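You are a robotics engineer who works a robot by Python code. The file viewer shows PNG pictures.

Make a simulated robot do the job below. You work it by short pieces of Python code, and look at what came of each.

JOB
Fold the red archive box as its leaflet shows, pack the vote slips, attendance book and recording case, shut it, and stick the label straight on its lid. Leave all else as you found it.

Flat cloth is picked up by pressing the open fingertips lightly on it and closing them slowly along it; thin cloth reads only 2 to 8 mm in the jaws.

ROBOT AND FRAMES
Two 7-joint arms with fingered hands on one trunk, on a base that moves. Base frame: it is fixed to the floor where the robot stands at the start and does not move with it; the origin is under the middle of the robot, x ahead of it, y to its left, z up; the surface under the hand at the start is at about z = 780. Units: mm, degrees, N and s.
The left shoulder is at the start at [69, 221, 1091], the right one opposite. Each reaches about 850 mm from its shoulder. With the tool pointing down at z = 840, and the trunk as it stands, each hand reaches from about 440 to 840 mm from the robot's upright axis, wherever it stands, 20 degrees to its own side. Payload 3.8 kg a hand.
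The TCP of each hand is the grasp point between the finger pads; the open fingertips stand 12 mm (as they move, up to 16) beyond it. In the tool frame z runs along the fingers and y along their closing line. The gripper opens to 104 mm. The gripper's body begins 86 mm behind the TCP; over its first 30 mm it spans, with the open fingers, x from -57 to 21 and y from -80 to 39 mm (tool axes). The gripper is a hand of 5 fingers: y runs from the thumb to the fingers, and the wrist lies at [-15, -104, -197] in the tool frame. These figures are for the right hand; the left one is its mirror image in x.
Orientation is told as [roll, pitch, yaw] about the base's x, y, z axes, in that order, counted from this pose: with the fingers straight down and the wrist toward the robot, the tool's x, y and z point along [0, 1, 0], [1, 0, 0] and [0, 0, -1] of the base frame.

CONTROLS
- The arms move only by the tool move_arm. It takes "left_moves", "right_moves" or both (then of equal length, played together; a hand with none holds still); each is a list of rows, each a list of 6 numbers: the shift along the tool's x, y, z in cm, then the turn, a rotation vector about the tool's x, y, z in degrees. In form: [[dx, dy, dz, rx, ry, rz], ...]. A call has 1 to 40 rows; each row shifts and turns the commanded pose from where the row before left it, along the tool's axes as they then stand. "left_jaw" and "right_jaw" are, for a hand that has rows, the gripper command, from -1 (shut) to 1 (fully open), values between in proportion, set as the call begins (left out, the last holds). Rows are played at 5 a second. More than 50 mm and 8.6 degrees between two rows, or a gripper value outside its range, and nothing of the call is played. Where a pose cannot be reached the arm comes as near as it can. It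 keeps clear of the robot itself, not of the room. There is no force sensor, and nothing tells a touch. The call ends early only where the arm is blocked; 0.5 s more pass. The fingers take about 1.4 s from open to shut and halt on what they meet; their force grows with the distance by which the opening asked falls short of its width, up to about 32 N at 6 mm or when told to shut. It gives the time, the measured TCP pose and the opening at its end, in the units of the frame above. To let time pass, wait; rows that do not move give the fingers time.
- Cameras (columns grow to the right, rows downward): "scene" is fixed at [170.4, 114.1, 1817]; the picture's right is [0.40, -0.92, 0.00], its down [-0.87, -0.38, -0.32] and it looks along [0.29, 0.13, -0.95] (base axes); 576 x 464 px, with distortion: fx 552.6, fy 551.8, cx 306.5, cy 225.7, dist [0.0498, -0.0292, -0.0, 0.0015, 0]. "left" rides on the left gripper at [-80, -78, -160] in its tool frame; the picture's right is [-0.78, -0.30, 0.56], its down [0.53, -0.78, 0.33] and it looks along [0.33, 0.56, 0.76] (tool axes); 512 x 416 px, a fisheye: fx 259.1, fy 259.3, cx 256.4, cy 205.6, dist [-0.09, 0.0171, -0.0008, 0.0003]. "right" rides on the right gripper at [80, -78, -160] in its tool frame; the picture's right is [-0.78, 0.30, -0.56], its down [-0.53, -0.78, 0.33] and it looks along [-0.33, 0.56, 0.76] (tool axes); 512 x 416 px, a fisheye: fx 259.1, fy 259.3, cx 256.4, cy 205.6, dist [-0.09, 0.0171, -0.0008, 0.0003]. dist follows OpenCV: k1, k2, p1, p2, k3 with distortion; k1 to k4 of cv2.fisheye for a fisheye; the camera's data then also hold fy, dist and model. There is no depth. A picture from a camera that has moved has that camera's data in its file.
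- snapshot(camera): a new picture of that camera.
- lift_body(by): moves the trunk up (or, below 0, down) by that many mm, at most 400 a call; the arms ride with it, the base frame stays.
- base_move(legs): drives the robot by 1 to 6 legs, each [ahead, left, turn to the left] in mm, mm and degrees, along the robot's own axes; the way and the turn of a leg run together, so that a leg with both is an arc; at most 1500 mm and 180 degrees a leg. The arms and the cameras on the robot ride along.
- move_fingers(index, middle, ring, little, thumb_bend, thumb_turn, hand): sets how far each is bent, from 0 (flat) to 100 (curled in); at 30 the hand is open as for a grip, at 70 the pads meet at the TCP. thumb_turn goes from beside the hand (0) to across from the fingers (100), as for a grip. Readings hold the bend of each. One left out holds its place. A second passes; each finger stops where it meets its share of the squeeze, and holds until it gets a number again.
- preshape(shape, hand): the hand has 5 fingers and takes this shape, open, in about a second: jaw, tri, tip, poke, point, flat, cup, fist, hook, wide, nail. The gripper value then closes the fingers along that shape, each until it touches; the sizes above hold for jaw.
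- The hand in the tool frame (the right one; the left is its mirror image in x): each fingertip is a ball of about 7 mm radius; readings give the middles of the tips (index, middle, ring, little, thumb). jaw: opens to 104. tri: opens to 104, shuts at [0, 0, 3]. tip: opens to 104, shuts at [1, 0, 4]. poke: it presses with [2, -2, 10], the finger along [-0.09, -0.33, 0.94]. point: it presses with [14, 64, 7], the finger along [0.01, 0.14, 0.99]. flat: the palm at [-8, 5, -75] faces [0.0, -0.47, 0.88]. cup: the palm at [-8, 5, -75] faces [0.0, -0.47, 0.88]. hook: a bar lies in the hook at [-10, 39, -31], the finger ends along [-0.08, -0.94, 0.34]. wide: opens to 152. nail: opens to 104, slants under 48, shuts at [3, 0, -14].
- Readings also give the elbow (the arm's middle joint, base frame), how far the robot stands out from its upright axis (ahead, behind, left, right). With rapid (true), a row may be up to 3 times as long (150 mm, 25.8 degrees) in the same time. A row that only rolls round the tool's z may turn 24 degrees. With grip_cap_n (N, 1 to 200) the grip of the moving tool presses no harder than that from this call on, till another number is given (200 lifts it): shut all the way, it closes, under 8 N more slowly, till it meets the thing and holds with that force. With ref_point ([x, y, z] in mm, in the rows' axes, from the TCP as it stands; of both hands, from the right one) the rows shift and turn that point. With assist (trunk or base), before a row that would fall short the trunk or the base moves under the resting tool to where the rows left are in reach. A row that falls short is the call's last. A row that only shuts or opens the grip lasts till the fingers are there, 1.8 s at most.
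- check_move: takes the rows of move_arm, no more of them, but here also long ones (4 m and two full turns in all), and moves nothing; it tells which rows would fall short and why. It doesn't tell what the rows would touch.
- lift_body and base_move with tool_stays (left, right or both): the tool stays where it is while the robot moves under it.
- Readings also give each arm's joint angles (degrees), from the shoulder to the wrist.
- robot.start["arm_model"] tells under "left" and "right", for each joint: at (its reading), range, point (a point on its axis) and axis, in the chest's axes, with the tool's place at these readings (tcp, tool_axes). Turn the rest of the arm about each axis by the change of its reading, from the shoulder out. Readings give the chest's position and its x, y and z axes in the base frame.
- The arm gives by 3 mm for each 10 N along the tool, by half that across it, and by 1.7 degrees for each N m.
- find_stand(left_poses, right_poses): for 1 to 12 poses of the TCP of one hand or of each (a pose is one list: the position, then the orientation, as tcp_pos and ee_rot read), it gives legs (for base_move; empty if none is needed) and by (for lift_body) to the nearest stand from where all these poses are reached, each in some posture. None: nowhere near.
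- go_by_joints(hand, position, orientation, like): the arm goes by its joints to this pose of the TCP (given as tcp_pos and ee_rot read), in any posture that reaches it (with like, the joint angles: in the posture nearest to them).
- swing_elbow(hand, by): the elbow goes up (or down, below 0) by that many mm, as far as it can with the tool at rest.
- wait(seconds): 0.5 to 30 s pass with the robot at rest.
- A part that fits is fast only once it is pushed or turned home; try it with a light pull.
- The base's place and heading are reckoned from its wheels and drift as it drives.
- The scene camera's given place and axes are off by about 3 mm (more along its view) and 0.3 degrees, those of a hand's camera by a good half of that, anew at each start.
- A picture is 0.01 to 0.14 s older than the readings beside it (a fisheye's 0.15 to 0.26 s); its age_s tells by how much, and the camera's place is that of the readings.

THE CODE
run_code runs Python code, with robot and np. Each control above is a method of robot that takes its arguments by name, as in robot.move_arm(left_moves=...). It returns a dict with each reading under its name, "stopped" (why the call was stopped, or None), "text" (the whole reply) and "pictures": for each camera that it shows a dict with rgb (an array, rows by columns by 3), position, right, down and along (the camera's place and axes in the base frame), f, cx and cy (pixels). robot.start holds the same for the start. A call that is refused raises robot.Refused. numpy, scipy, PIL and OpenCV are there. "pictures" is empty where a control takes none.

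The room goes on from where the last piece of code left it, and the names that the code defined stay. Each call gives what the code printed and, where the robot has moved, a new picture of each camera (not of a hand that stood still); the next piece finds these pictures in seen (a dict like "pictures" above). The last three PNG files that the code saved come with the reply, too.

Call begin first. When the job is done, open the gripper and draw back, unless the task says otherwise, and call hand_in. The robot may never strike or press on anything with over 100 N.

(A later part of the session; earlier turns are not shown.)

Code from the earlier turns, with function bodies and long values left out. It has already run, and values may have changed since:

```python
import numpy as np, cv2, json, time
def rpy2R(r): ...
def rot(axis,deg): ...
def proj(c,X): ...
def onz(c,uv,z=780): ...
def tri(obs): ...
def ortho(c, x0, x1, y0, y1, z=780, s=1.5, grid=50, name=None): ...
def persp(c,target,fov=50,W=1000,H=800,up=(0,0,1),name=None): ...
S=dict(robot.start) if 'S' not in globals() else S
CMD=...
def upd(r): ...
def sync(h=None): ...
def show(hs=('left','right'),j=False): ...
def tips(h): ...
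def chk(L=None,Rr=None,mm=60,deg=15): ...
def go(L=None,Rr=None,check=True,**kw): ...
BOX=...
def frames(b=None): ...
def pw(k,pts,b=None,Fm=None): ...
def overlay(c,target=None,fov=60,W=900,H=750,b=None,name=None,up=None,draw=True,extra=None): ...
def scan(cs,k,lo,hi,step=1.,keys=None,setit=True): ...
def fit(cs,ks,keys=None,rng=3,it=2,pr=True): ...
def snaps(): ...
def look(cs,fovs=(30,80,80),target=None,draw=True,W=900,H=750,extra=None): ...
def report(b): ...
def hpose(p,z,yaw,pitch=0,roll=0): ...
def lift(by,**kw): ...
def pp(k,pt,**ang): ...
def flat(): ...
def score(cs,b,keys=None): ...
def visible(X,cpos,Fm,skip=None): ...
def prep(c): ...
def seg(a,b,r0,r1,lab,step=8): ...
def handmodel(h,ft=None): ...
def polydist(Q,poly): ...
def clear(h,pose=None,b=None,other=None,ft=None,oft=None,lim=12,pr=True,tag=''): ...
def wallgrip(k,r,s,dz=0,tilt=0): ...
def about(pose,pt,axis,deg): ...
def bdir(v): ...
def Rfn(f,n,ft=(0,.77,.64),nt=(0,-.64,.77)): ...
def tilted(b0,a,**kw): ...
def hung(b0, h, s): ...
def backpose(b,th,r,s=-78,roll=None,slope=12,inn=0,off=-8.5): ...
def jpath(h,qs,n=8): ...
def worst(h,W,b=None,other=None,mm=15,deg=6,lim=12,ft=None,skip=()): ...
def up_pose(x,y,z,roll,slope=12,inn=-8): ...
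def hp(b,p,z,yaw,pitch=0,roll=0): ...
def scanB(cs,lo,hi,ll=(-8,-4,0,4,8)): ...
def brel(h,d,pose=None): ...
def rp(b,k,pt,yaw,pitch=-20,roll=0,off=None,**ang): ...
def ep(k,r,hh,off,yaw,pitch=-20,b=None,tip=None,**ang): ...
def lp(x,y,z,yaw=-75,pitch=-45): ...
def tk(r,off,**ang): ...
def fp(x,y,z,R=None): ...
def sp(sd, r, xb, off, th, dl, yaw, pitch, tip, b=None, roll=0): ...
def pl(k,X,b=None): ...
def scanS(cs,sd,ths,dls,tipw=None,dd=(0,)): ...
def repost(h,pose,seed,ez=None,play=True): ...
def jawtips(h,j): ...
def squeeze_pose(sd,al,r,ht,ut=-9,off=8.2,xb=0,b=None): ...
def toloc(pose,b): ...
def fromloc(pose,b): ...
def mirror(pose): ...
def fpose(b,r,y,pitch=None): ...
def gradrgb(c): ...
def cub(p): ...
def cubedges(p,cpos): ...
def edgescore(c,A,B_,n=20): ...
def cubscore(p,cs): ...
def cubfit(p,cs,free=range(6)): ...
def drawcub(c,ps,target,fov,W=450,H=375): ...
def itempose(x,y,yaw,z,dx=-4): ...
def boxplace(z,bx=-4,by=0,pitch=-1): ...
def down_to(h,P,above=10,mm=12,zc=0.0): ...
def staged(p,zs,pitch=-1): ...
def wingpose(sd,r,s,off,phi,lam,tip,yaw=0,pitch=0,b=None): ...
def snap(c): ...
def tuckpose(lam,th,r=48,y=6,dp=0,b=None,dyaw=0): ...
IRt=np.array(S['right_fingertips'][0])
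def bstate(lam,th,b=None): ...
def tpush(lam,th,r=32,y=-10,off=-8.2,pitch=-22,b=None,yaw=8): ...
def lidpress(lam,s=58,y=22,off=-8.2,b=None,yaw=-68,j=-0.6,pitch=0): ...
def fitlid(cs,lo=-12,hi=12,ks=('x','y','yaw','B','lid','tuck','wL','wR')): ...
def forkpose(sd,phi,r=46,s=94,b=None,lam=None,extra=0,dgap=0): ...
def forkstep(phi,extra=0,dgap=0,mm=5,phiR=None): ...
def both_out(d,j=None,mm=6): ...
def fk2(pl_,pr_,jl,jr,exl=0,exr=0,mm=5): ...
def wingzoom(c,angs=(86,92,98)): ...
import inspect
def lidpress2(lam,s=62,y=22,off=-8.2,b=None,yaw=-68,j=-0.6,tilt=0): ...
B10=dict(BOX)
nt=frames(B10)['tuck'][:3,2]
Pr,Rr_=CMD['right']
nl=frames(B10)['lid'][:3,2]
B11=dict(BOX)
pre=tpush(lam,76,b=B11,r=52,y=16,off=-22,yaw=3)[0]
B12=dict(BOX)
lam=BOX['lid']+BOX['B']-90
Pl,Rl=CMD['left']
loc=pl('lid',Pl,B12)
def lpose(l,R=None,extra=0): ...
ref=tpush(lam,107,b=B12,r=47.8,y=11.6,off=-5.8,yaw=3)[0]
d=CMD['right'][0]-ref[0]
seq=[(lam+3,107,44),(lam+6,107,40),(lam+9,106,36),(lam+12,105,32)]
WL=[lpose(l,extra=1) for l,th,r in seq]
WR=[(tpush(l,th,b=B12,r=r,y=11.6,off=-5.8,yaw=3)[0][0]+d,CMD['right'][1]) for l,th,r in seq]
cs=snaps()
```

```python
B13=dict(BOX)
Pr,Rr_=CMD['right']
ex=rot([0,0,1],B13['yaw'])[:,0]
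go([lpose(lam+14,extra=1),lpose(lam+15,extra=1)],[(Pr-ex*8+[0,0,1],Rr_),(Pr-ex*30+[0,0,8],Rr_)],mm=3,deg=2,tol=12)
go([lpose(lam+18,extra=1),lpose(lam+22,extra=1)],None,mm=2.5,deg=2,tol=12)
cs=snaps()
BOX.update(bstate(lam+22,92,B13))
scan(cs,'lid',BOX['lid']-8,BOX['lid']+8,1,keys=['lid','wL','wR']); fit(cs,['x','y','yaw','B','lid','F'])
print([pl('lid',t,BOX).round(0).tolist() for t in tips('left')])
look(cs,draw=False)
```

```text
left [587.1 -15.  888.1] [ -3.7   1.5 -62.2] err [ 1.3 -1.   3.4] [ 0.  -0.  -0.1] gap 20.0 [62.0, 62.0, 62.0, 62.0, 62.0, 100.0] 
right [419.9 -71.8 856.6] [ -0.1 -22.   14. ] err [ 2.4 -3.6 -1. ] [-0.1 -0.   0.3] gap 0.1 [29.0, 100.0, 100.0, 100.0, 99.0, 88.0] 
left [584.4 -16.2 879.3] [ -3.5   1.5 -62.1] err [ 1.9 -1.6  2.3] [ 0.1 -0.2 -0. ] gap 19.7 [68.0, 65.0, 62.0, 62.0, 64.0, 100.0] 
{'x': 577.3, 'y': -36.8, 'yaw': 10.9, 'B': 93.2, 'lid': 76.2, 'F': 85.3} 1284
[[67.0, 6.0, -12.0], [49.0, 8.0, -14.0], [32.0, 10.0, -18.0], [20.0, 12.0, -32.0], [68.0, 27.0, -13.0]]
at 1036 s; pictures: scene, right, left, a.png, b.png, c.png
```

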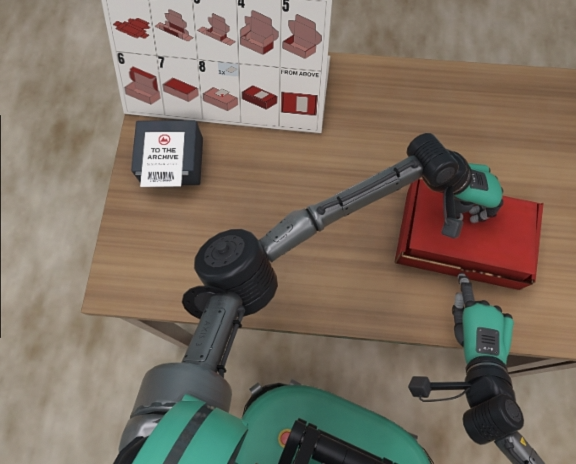

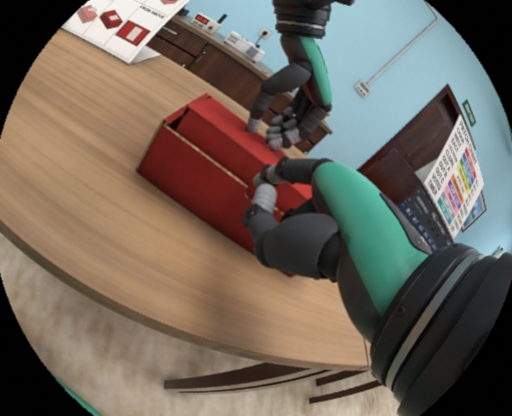

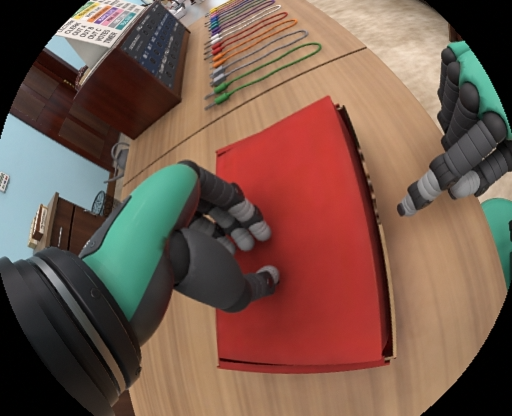

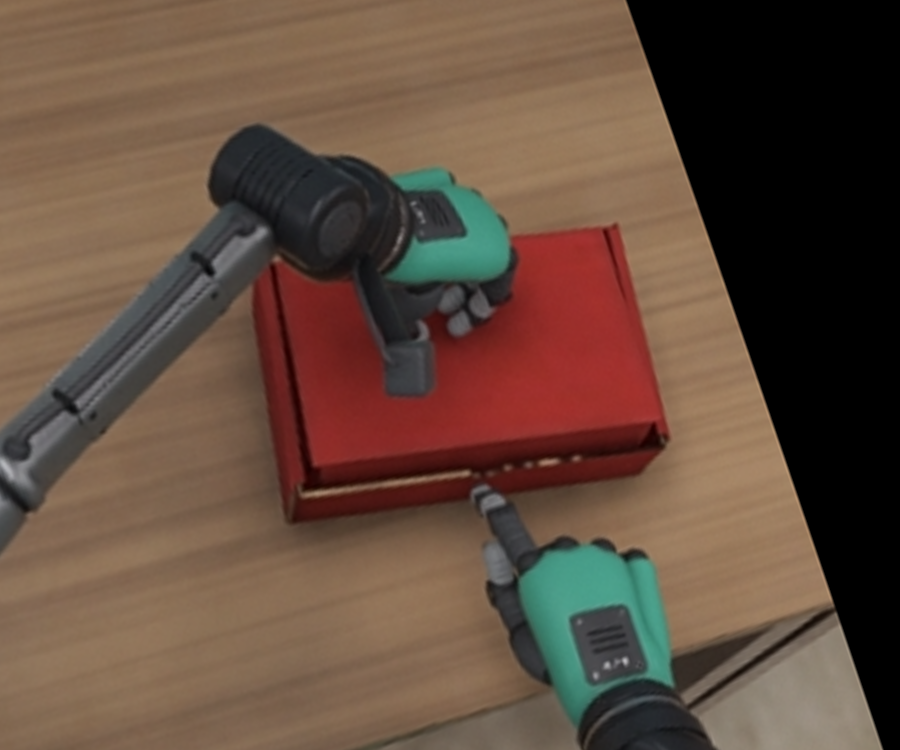

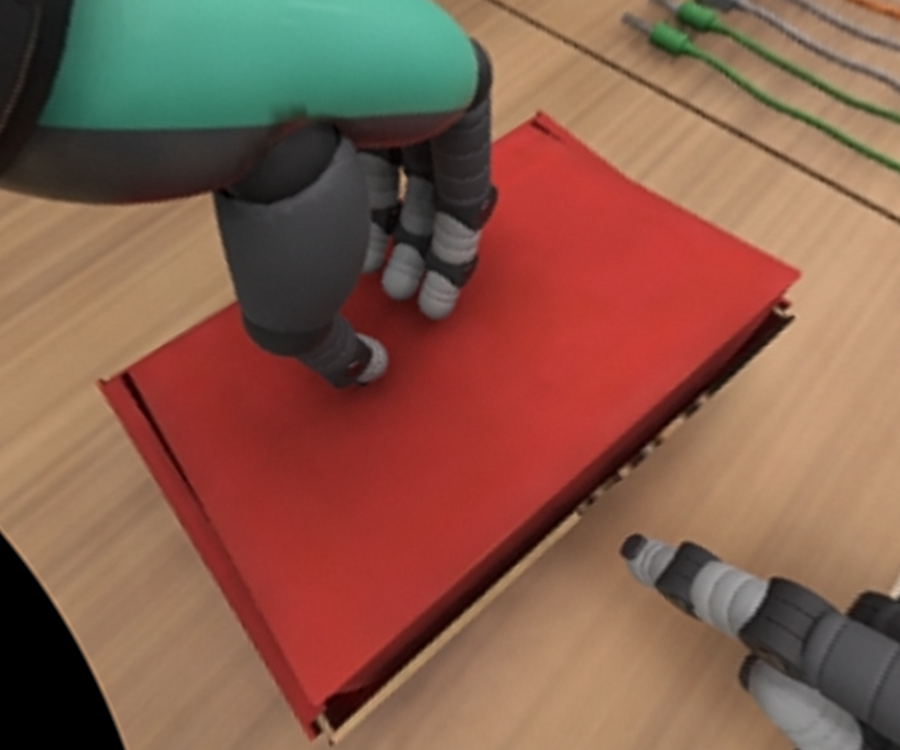

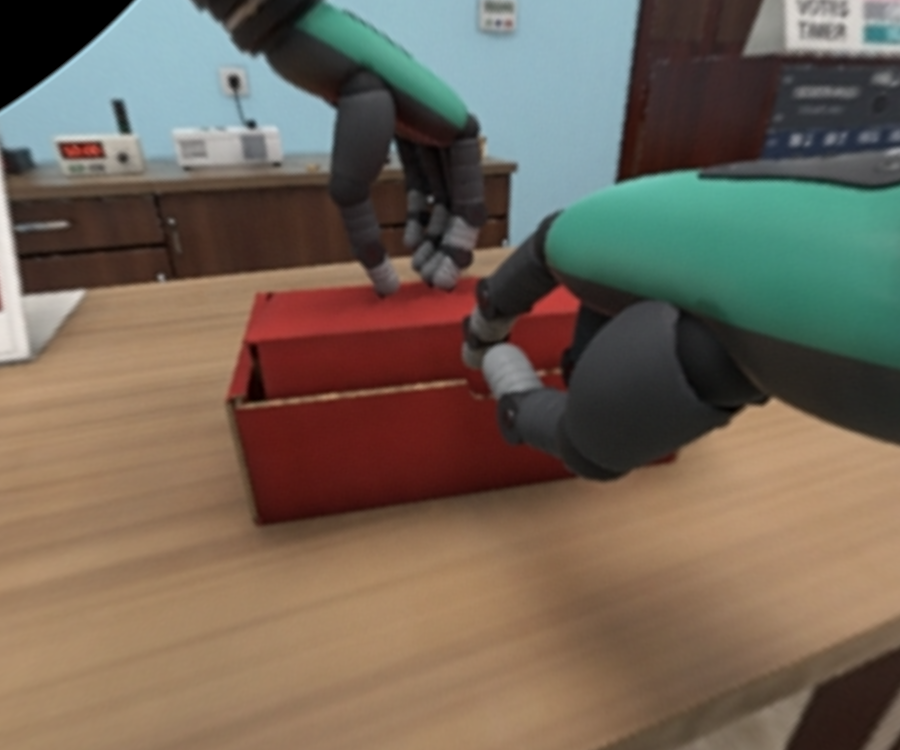

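```python
go([lpose(lam+26,extra=1),lpose(lam+31,extra=1)],None,mm=2,deg=2,tol=12)
cs=snaps()
BOX.update(bstate(88,90,B13))
scan(cs,'lid',BOX['lid']-8,BOX['lid']+6,1,keys=['lid']); fit(cs,['x','y','yaw','B','lid','F'])
print([pl('lid',t,BOX).round(0).tolist() for t in tips('left')])
look(cs,draw=False)
```

```text
left [581.3 -17.9 869.6] [ -3.6   1.3 -62.1] err [ 1.6 -2.7  3. ] [-0.1 -0.2 -0. ] gap 20.5 [62.0, 62.0, 62.0, 62.0, 62.0, 100.0] 
{'x': 576.8, 'y': -36.9, 'yaw': 10.9, 'B': 91.4, 'lid': 86.5, 'F': 87.5} 1663
[[67.0, -2.0, -10.0], [51.0, 6.0, -9.0], [34.0, 9.0, -12.0], [20.0, 11.0, -24.0], [71.0, 37.0, -11.0]]
at 1038 s; pictures: scene, left, a.png, b.png, c.png
```

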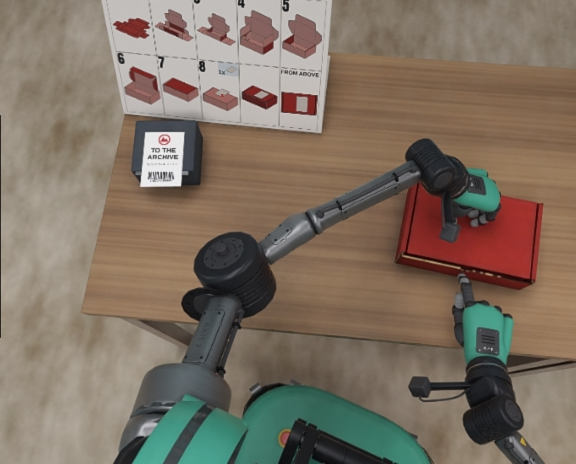

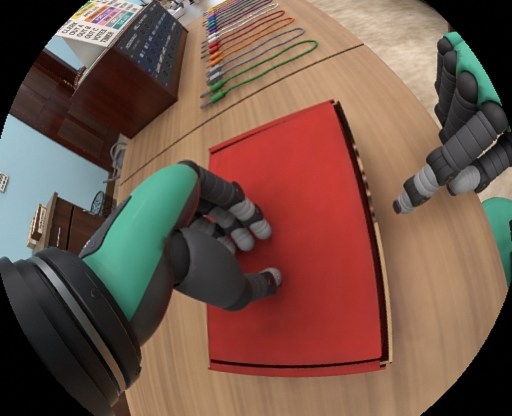

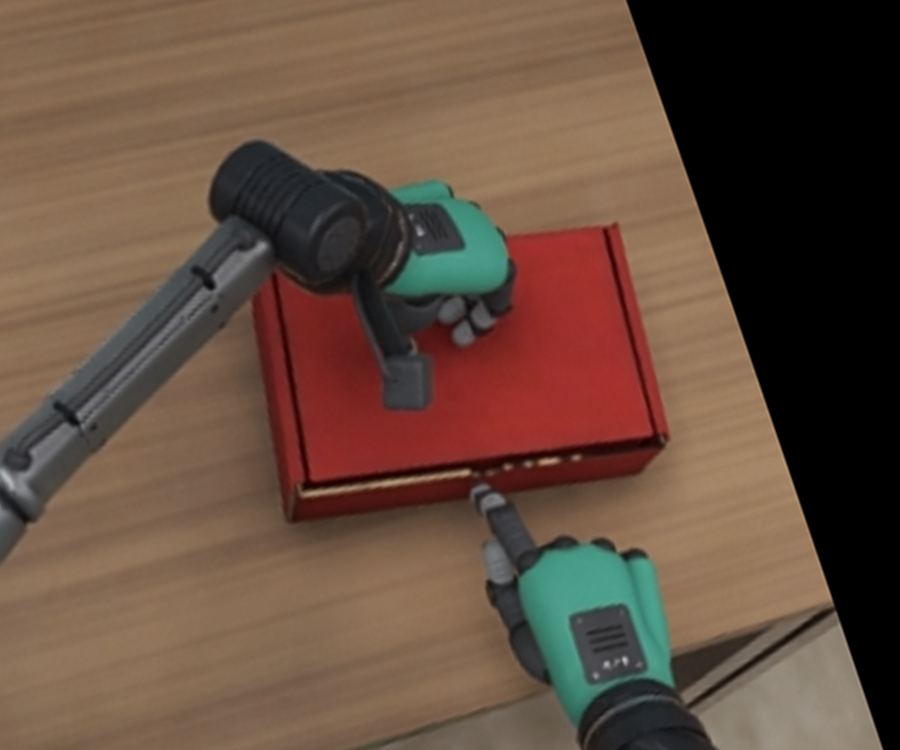

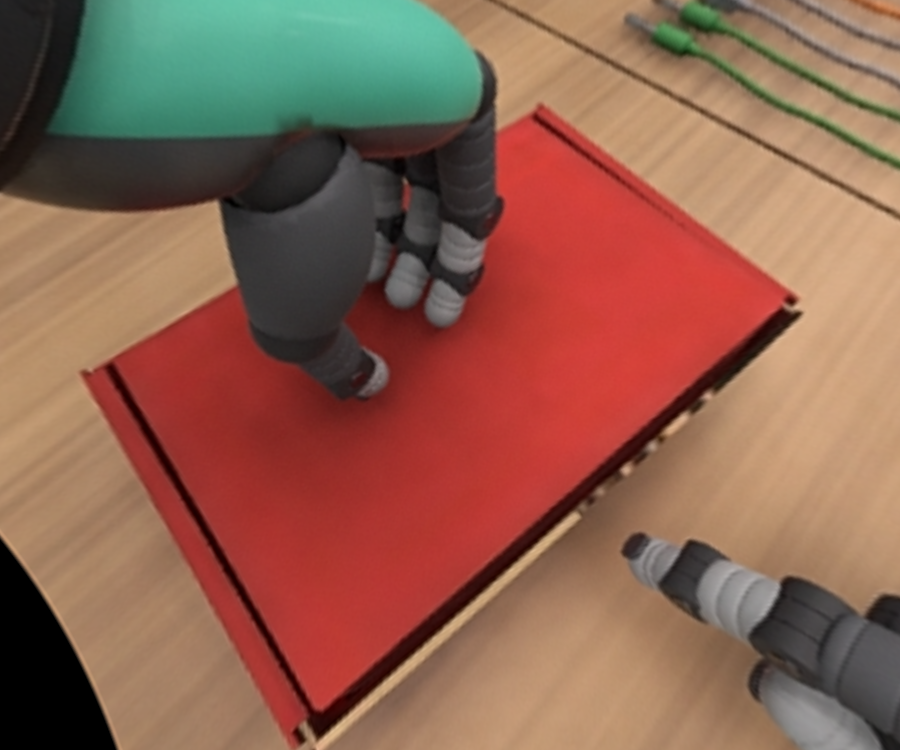

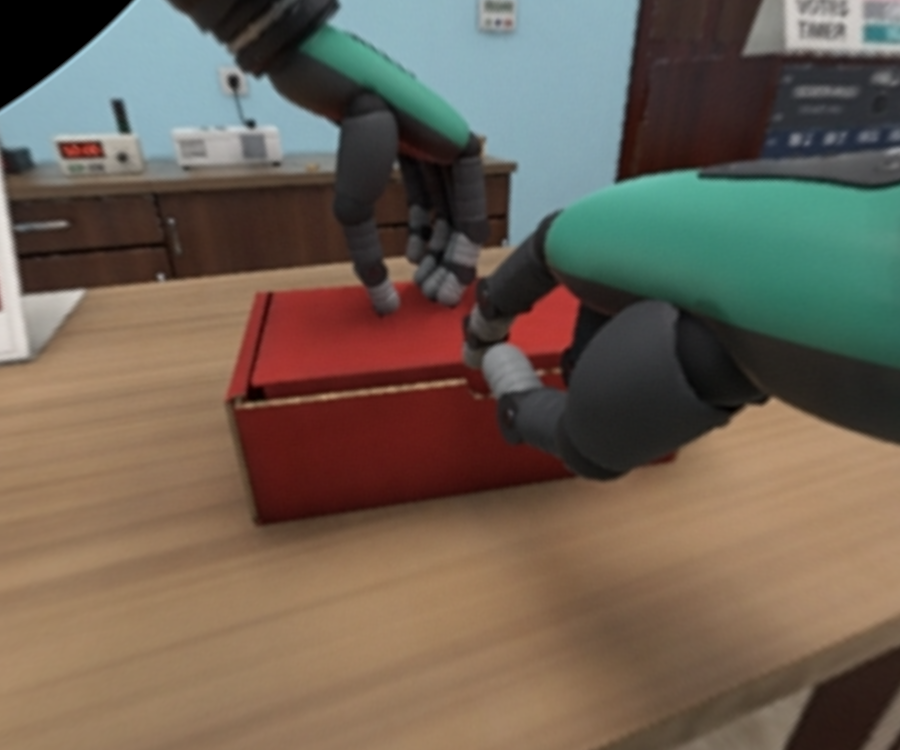

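```python
B14=dict(BOX)
Pr,Rr_=CMD['right']
def rtip(x,y,z,R=Rr_,b=None):
    q=pw('floor',(x,y,0),b or B14); q[2]=z; return (q-R@IRt,R)
print(tips('right')[0], pl('floor',tips('right')[0],B14))
go(None,[(Pr+[0,0,30],Rr_),rtip(-60,-22,892)],mm=8,deg=2)
for z in [872,864,860,857]:
    go(None,[rtip(-60,-22,z)],mm=2,deg=2,tol=12)
    print(z,tips('right')[0].round(1),S['right_bend'])
cs=snaps()
scan(cs,'lid',BOX['lid']-4,BOX['lid']+8,1,keys=['lid']); fit(cs,['x','y','yaw','B','lid','F'])
look(cs,draw=False)
```

```text
[474.1 -44.6 880.3] [-102.3   11.7   99.6]
right [473.4 -99.2 868.3] [ -0.1 -21.9  14. ] err [ 5.7 -1.6  1. ] [-0.1  0.1  0.3] gap 0.1 [29.0, 100.0, 100.0, 100.0, 99.0, 88.0] 
right [472.1 -98.6 845.8] [ -0.3 -22.   13.9] err [ 4.4 -1.  -1.5] [-0.3 -0.1  0.1] gap 0.1 [29.0, 100.0, 100.0, 100.0, 99.0, 88.0] 
872 [526.1 -71.5 869.7] [29.0, 100.0, 100.0, 100.0, 99.0, 88.0]
right [472.1 -98.2 838.8] [ -0.3 -22.   13.9] err [ 4.4 -0.6 -0.5] [-0.3 -0.1  0.1] gap 0.1 [29.0, 100.0, 100.0, 100.0, 99.0, 88.0] 
864 [526.1 -71.1 862.7] [29.0, 100.0, 100.0, 100.0, 99.0, 88.0]
right [472.9 -99.1 833.7] [ -0.3 -22.   13.9] err [ 5.2 -1.5 -1.6] [-0.3 -0.1  0.1] gap 0.1 [28.0, 100.0, 100.0, 100.0, 99.0, 88.0] 
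860 [526.9 -72.  857.6] [28.0, 100.0, 100.0, 100.0, 99.0, 88.0]
right [473.1 -98.5 832.7] [ -0.1 -22.1  13.9] err [ 5.4 -0.9  0.4] [-0.1 -0.1  0.2] gap 0.1 [27.0, 100.0, 100.0, 100.0, 99.0, 88.0] 
857 [527.6 -70.8 856.9] [27.0, 100.0, 100.0, 100.0, 99.0, 88.0]
{'x': 576.8, 'y': -36.0, 'yaw': 10.9, 'B': 91.4, 'lid': 89.5, 'F': 89.7} 1807
at 1046 s; pictures: scene, right, a.png, b.png, c.png
```

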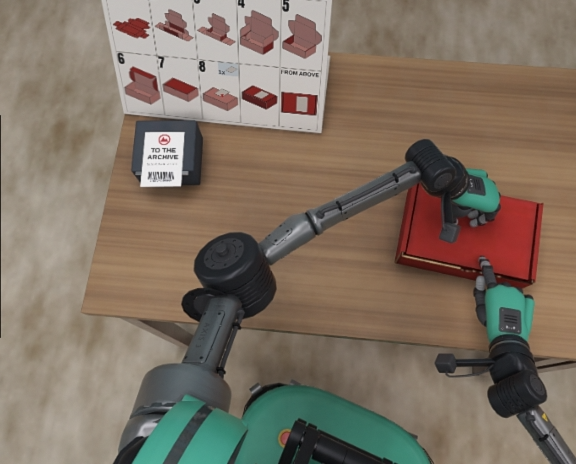

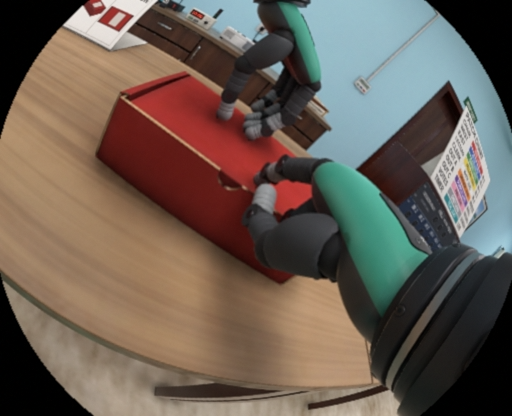

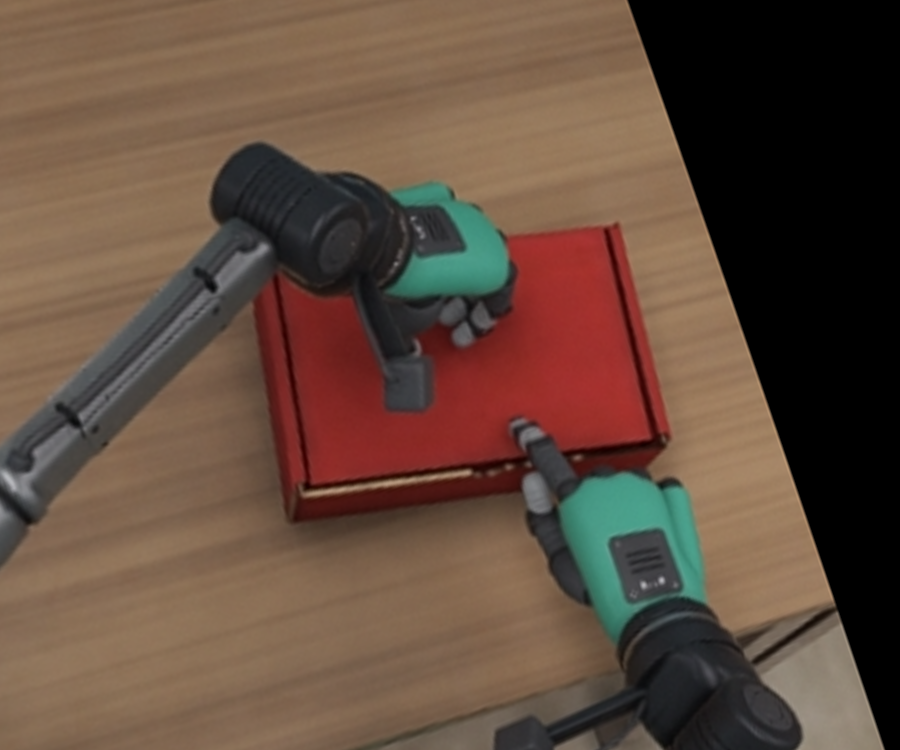

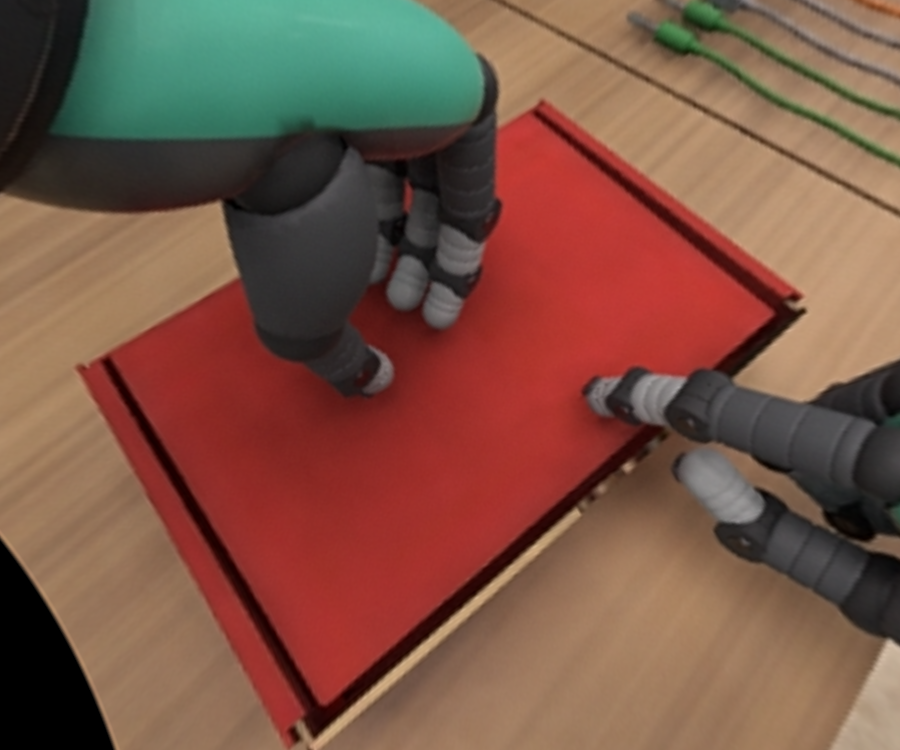

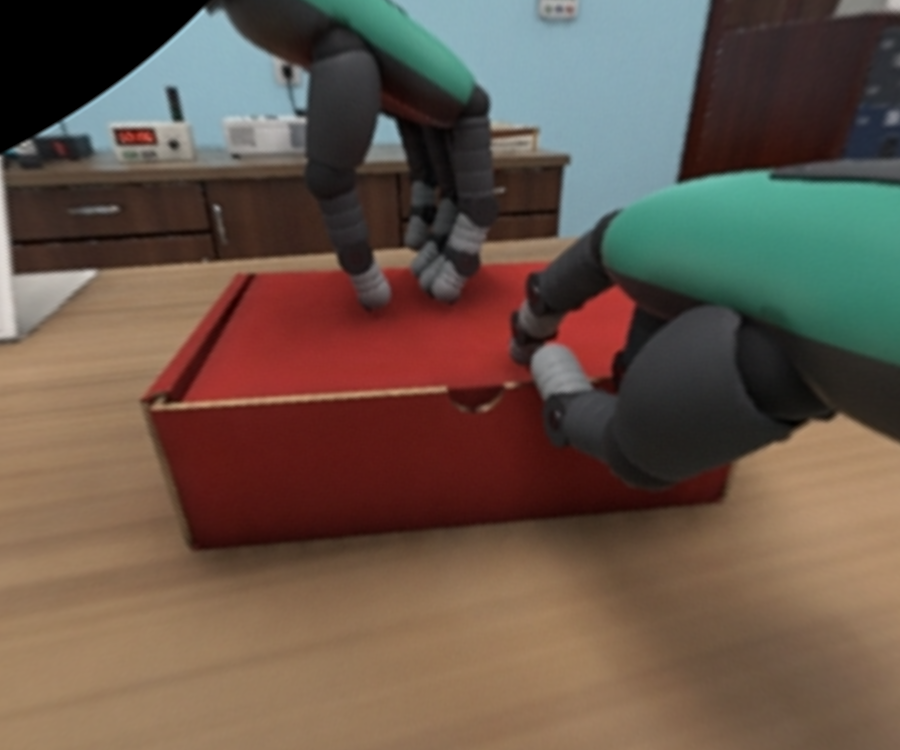

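```python
upd(robot.wait(seconds=1.0))
Pl,Rl=CMD['left']
go([(Pl+[0,0,12],Rl)],None,mm=3,deg=2,tol=12)
go(None,[rtip(-60,-22,880)],mm=3,deg=2,tol=12)
upd(robot.wait(seconds=1.0))
cs=snaps()
scan(cs,'lid',BOX['lid']-12,BOX['lid']+4,1,keys=['lid']); fit(cs,['x','y','yaw','B','lid','F'])
look(cs,draw=False)
```

```text
left [582.6 -16.8 880.3] [ -3.6   1.4 -62.1] err [ 2.9 -1.6  1.7] [-0.  -0.1 -0. ] gap 18.9 [62.0, 62.0, 62.0, 62.0, 63.0, 100.0] 
right [ 472.3 -100.1  855.1] [ -0.1 -21.9  13.9] err [ 4.6 -2.5 -0.2] [-0.1  0.1  0.2] gap 96.0 [29.0, 100.0, 100.0, 100.0, 99.0, 88.0] 
{'x': 577.7, 'y': -35.7, 'yaw': 10.9, 'B': 91.3, 'lid': 89.3, 'F': 89.8} 1780
at 1051 s; pictures: scene, right, left, a.png, b.png, c.png
```

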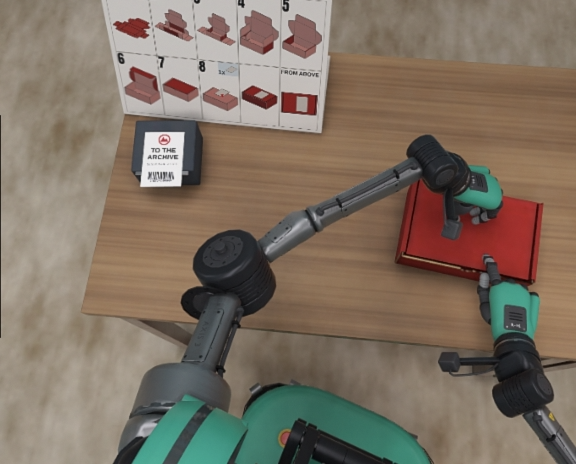

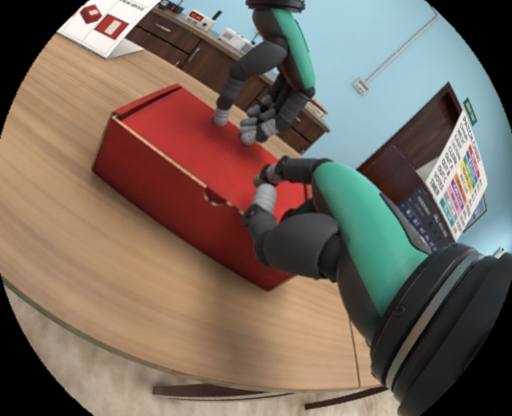

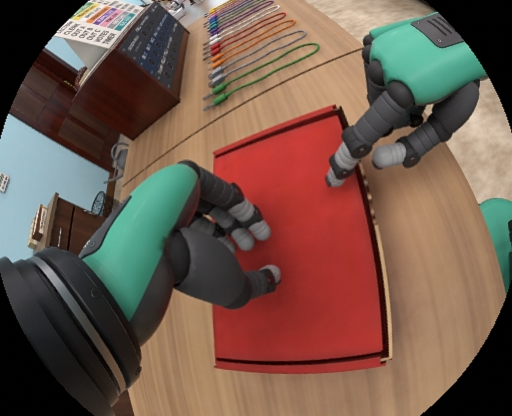

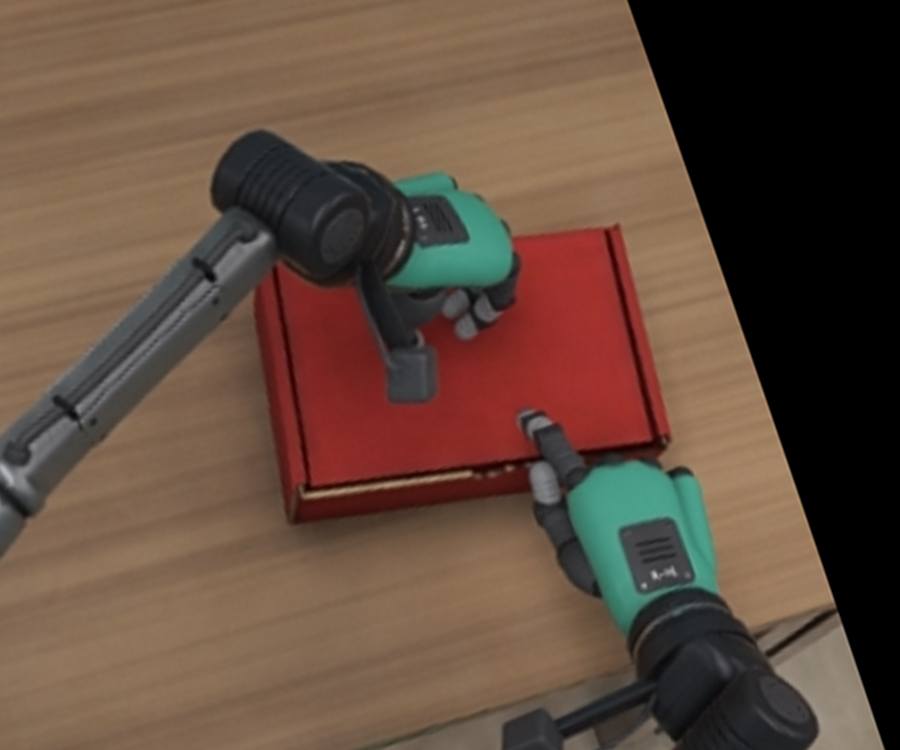

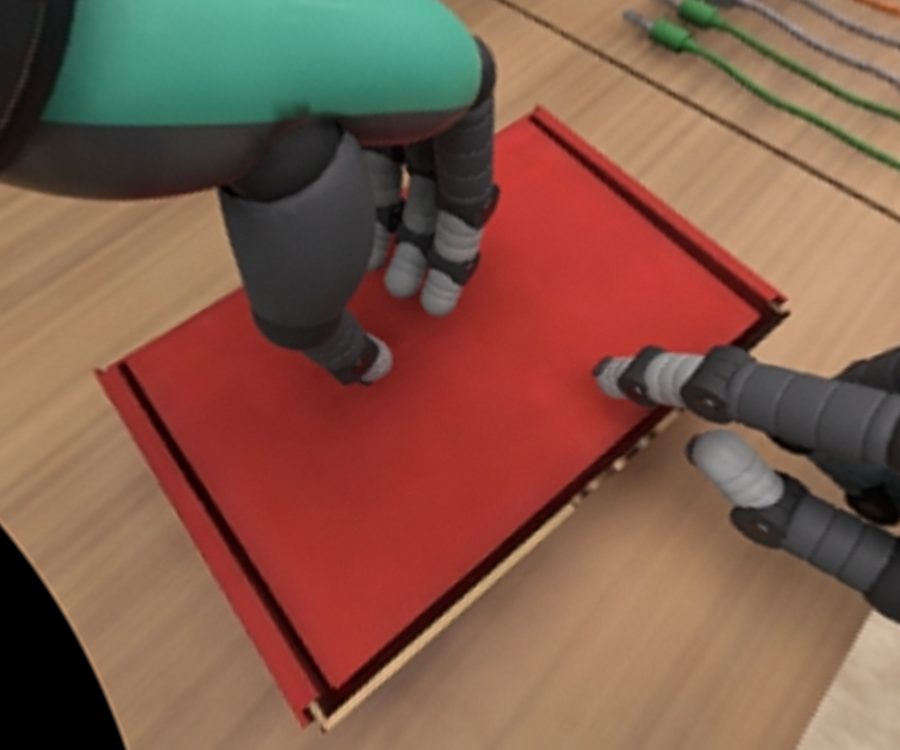

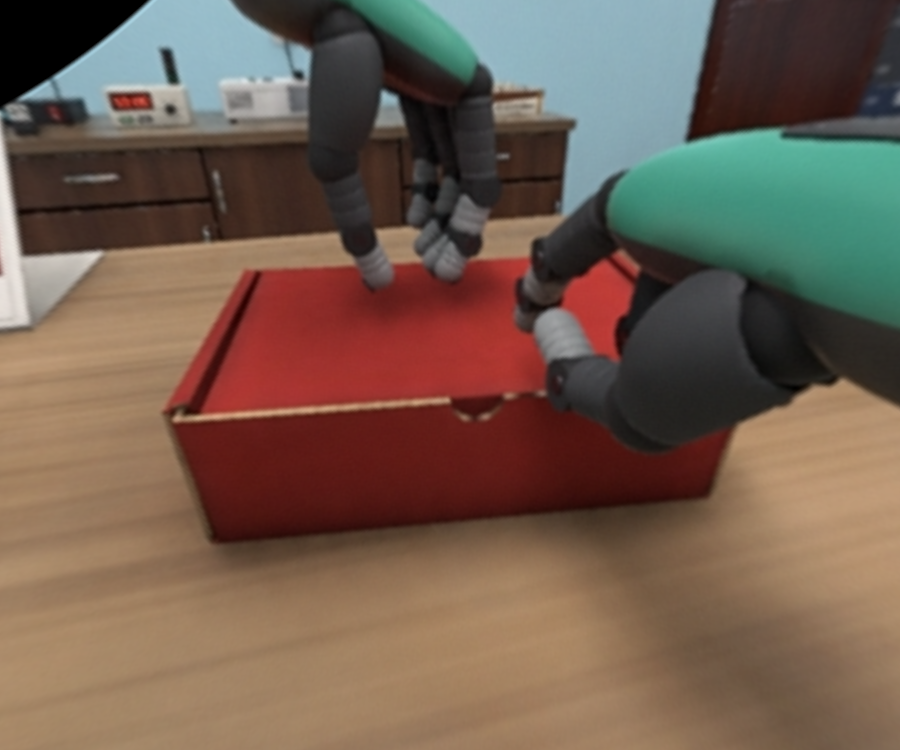

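```python
B15=dict(BOX)
Pl,Rl=CMD['left']
go([(np.array([Pl[0],Pl[1],866.]),Rl),(np.array([Pl[0],Pl[1],860.5]),Rl)],None,mm=2.5,deg=2,tol=12)
go(None,[rtip(-112,-25,880,b=B15),rtip(-112,-25,842,b=B15)],mm=8,deg=2)
cs0=snaps()
for x in [-97,-92,-88,-85]:
    go(None,[rtip(x,-25,842,b=B15)],mm=2,deg=2,tol=12)
    print(x,pl('floor',tips('right')[0],B15).round(1),S['right_bend'])
cs=snaps()
fit(cs,['x','y','yaw','B','lid','F'])
persp(cs0[1],pw('F',(70,0,0),B15),55,'a.png'); persp(cs[1],pw('F',(70,0,0),B15),55,'b.png')
```

```text
left [581.9 -16.8 866.6] [ -3.5   1.1 -62.1] err [ 2.2 -1.6  6.1] [-0.3 -0.4 -0. ] gap 19.4 [62.0, 64.0, 62.0, 62.0, 63.0, 100.0] 
right [ 423.3 -110.8  818.1] [ -0.2 -21.9  13.9] err [ 5.2 -1.5  0.8] [-0.2  0.1  0.2] gap 96.0 [29.0, 100.0, 100.0, 100.0, 99.0, 88.0] 
right [ 439.2 -109.3  817.1] [ -0.2 -21.9  13.9] err [ 6.3 -2.8 -0.2] [-0.2  0.1  0.2] gap 96.0 [29.0, 100.0, 100.0, 100.0, 99.0, 88.0] 
-97 [-93.5 -29.   59.6] [29.0, 100.0, 100.0, 100.0, 99.0, 88.0]
right [ 443.4 -108.9  817. ] [ -0.2 -21.9  14. ] err [ 5.6 -3.4 -0.3] [-0.2  0.1  0.3] gap 96.0 [29.0, 100.0, 100.0, 100.0, 99.0, 88.0] 
-92 [-89.3 -29.4  59.5] [29.0, 100.0, 100.0, 100.0, 99.0, 88.0]
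right [ 447.  -107.2  818.2] [ -0.2 -22.2  13.9] err [ 5.3 -2.4  0.9] [-0.1 -0.2  0.2] gap 96.0 [31.0, 100.0, 100.0, 100.0, 99.0, 88.0] 
-88 [-87.2 -29.3  59.3] [31.0, 100.0, 100.0, 100.0, 99.0, 88.0]
right [ 449.7 -109.1  817.1] [ -0.2 -22.2  13.9] err [ 5.  -4.9 -0.2] [-0.1 -0.2  0.2] gap 96.0 [30.0, 100.0, 100.0, 100.0, 99.0, 88.0] 
-85 [-82.9 -31.7  59.2] [30.0, 100.0, 100.0, 100.0, 99.0, 88.0]
{'x': 579.7, 'y': -37.7, 'yaw': 11.0, 'B': 91.8, 'lid': 89.2, 'F': 90.7} 1683
Traceback (most recent call last):
  File "code183", line 11, in <module>
    persp(cs0[1],pw('F',(70,0,0),B15),55,'a.png'); persp(cs[1],pw('F',(70,0,0),B15),55,'b.png')
    ~~~~~^^^^^^^^^^^^^^^^^^^^^^^^^^^^^^^^^^^^^^^^
TypeError: unsupported operand type(s) for /: 'str' and 'int'
at 1061 s; pictures: scene, right, left
```

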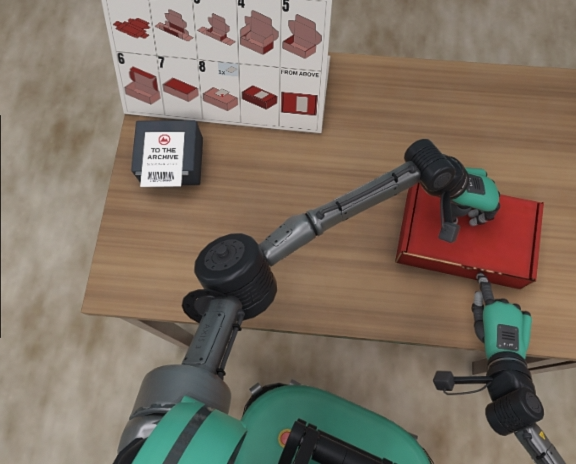

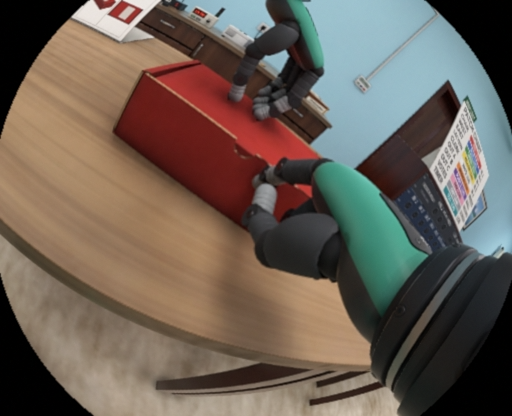

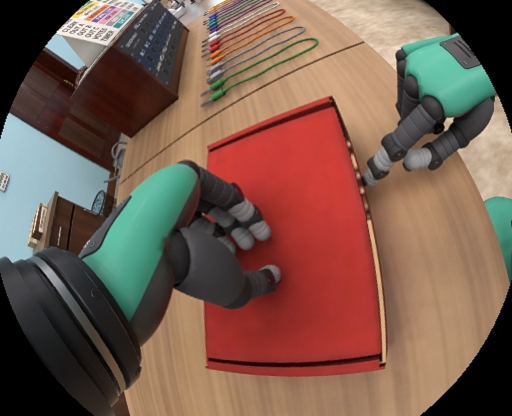

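```python
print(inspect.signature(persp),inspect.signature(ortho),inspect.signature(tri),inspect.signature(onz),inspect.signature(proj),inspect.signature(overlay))
go(None,[rtip(-100,-25,842,b=B15),rtip(-125,-25,850,b=B15)],mm=4,deg=2,tol=12)
cs1=snaps()
Pl,Rl=CMD['left']
go([(Pl+[0,0,15],Rl),(Pl+[0,0,60],Rl)],None,mm=6,deg=2,tol=12)
cs=snaps()
fit(cs,['x','y','yaw','B','lid','F'])
from PIL import Image
def crop(c,x0,y0,x1,y1,k=4):
    return Image.fromarray(c['rgb'][y0:y1,x0:x1]).resize(((x1-x0)*k,(y1-y0)*k),Image.LANCZOS)
ims=[crop(c[1],320,80,420,390,3) for c in (cs0,)]+[crop(c[1],320,80,420,390,3) for c in (cs1,)]
W_=Image.new('RGB',(600,930)); 
for i,m in enumerate(ims): W_.paste(m,(300*i,0))
W_.save('a.png')
```

```text
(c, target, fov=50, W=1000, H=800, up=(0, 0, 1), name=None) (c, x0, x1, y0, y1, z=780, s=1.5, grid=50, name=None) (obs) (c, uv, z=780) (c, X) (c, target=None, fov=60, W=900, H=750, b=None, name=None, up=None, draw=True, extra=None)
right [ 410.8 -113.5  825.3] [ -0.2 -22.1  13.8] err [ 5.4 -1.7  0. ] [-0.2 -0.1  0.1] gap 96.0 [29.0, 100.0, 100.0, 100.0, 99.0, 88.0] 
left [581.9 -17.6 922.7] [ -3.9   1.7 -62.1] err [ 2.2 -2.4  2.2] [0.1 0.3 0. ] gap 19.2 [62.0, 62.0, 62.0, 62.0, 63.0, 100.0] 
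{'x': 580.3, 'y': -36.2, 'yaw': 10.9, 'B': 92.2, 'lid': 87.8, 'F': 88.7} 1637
at 1066 s; pictures: scene, right, left, a.png
```

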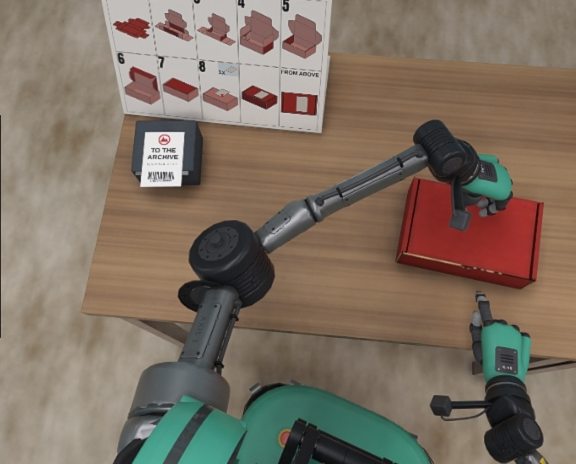

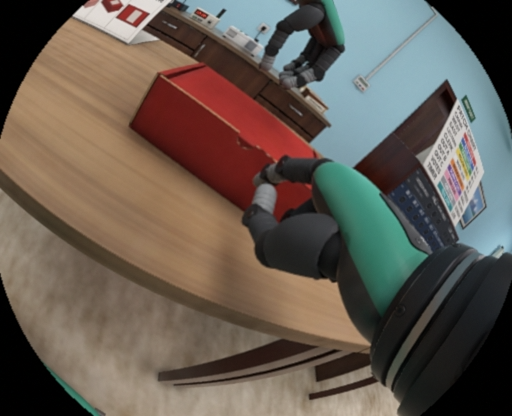

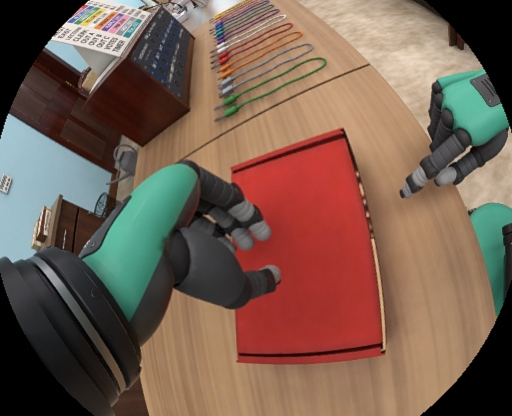

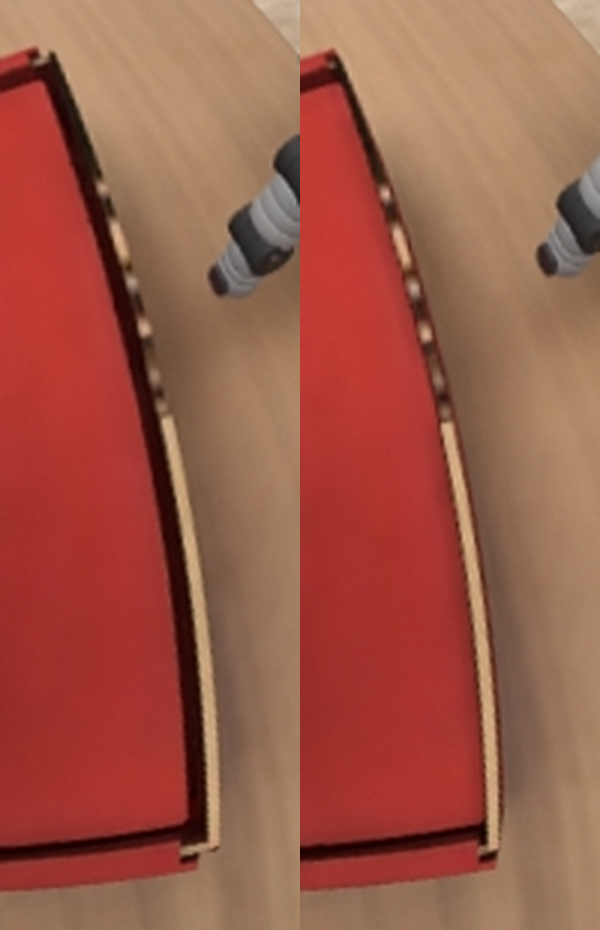

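```python
B16=dict(BOX)
Pr,Rr_=CMD['right']; Pl,Rl=CMD['left']
go([(Pl+[-10,10,60],Rl),(np.array([520,200,1000.]),rpy2R([0,-20,-30]))],[(Pr+[0,0,90],Rr_),(np.array([440,-220,990.]),rpy2R([0,-25,10]))],mm=25,deg=6)
print(S['robot x, y, heading'],S['stands out'])
r=robot.base_move(legs=[[-130,0,0]]); upd(r); sync(); 
print(r['stopped'],S['robot x, y, heading'],S['chest position'])
show(j=True)
```

```text
left [ 522.1  198.3 1003.3] [ -0.3 -19.8 -30. ] err [ 2.1 -1.7  3.3] [-0.1  0.3 -0.1] gap 19.2 [62.0, 62.0, 62.0, 62.0, 63.0, 100.0] 
right [ 445.  -219.9  988.3] [ -0.1 -24.9  10.2] err [ 5.   0.1 -1.7] [-0.1  0.1  0.2] gap 96.0 [29.0, 100.0, 100.0, 100.0, 99.0, 88.0] 
[-0.2, 1.2, 0.2] [574.0, 318.0, 567.0, 579.0]
None [-126.4, -2.3, 0.2] [-129.1, -0.9, 1204.0]
left [ 398.5  197.1 1004.7] [ -0.3 -20.  -30. ] err [0. 0. 0.] [0. 0. 0.] gap 19.2 [62.0, 62.0, 62.0, 62.0, 63.0, 100.0] [45.4, 71.4, -43.6, 120.0, 61.6, -40.2, 18.6]
right [ 319.3 -223.2  989.5] [  0.  -25.1  10.2] err [0. 0. 0.] [0. 0. 0.] gap 96.0 [29.0, 100.0, 100.0, 100.0, 99.0, 88.0] [9.6, 90.1, -22.8, 143.4, 14.3, -45.2, 76.7]
at 1071 s; pictures: scene, right, left
```

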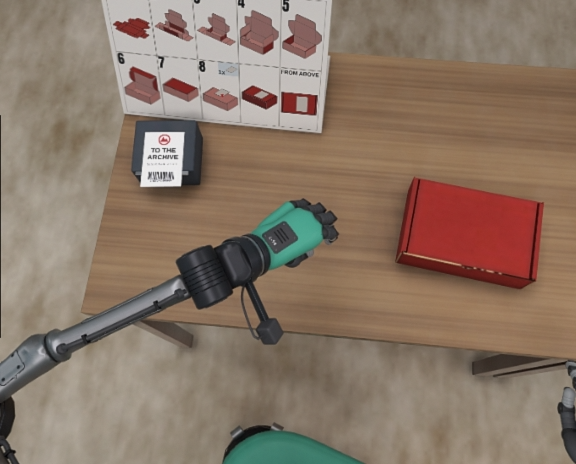

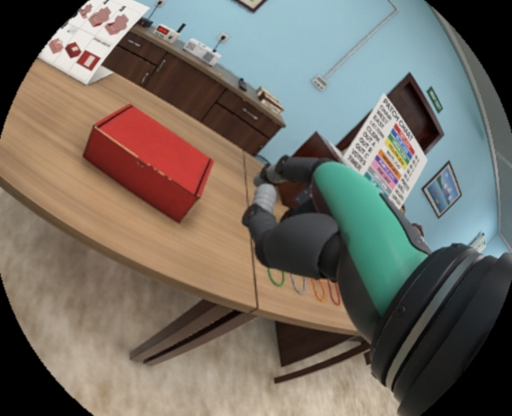

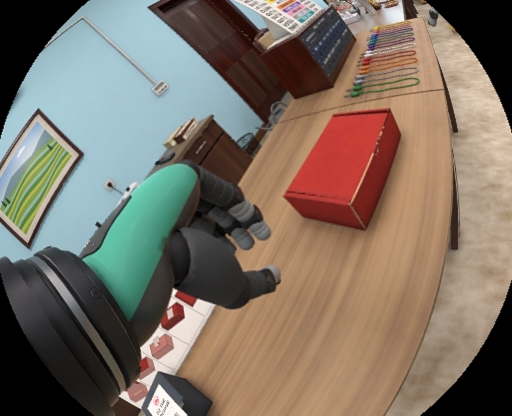

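```python
sc2=snap('scene') if 'snap' in globals() else None
A=(np.array([400,420,980.]),rpy2R([0,-15,30]))
Bp=(np.array([390,390,910.]),rpy2R([0,-55,55]))
chk([A,Bp])
go([A],None,mm=30,deg=7)
cA=snaps()
persp(cA[1],np.array([470,540,870.]),50,name='a.png')
show(['left'],j=True)
```

```text
9 every row is in reach
left fingertips at the last pose, as now bent (base frame): [[401.0, 397.0, 922.0], [387.0, 407.0, 922.0], [371.0, 414.0, 925.0], [355.0, 415.0, 933.0], [384.0, 383.0, 894.0]]
left [399.5 419.1 979.7] [  0.  -14.9  29.9] err [-0.5 -0.9 -0.3] [-0.   0.1 -0.1] gap 19.2 [62.0, 62.0, 62.0, 62.0, 63.0, 100.0] 
left [399.5 419.1 979.7] [  0.  -14.9  29.9] err [-0.5 -0.9 -0.3] [-0.   0.1 -0.1] gap 19.2 [62.0, 62.0, 62.0, 62.0, 63.0, 100.0] [36.5, 80.0, -37.3, 116.1, 31.1, -67.4, 72.6]
at 1074 s; pictures: scene, left, a.png
```

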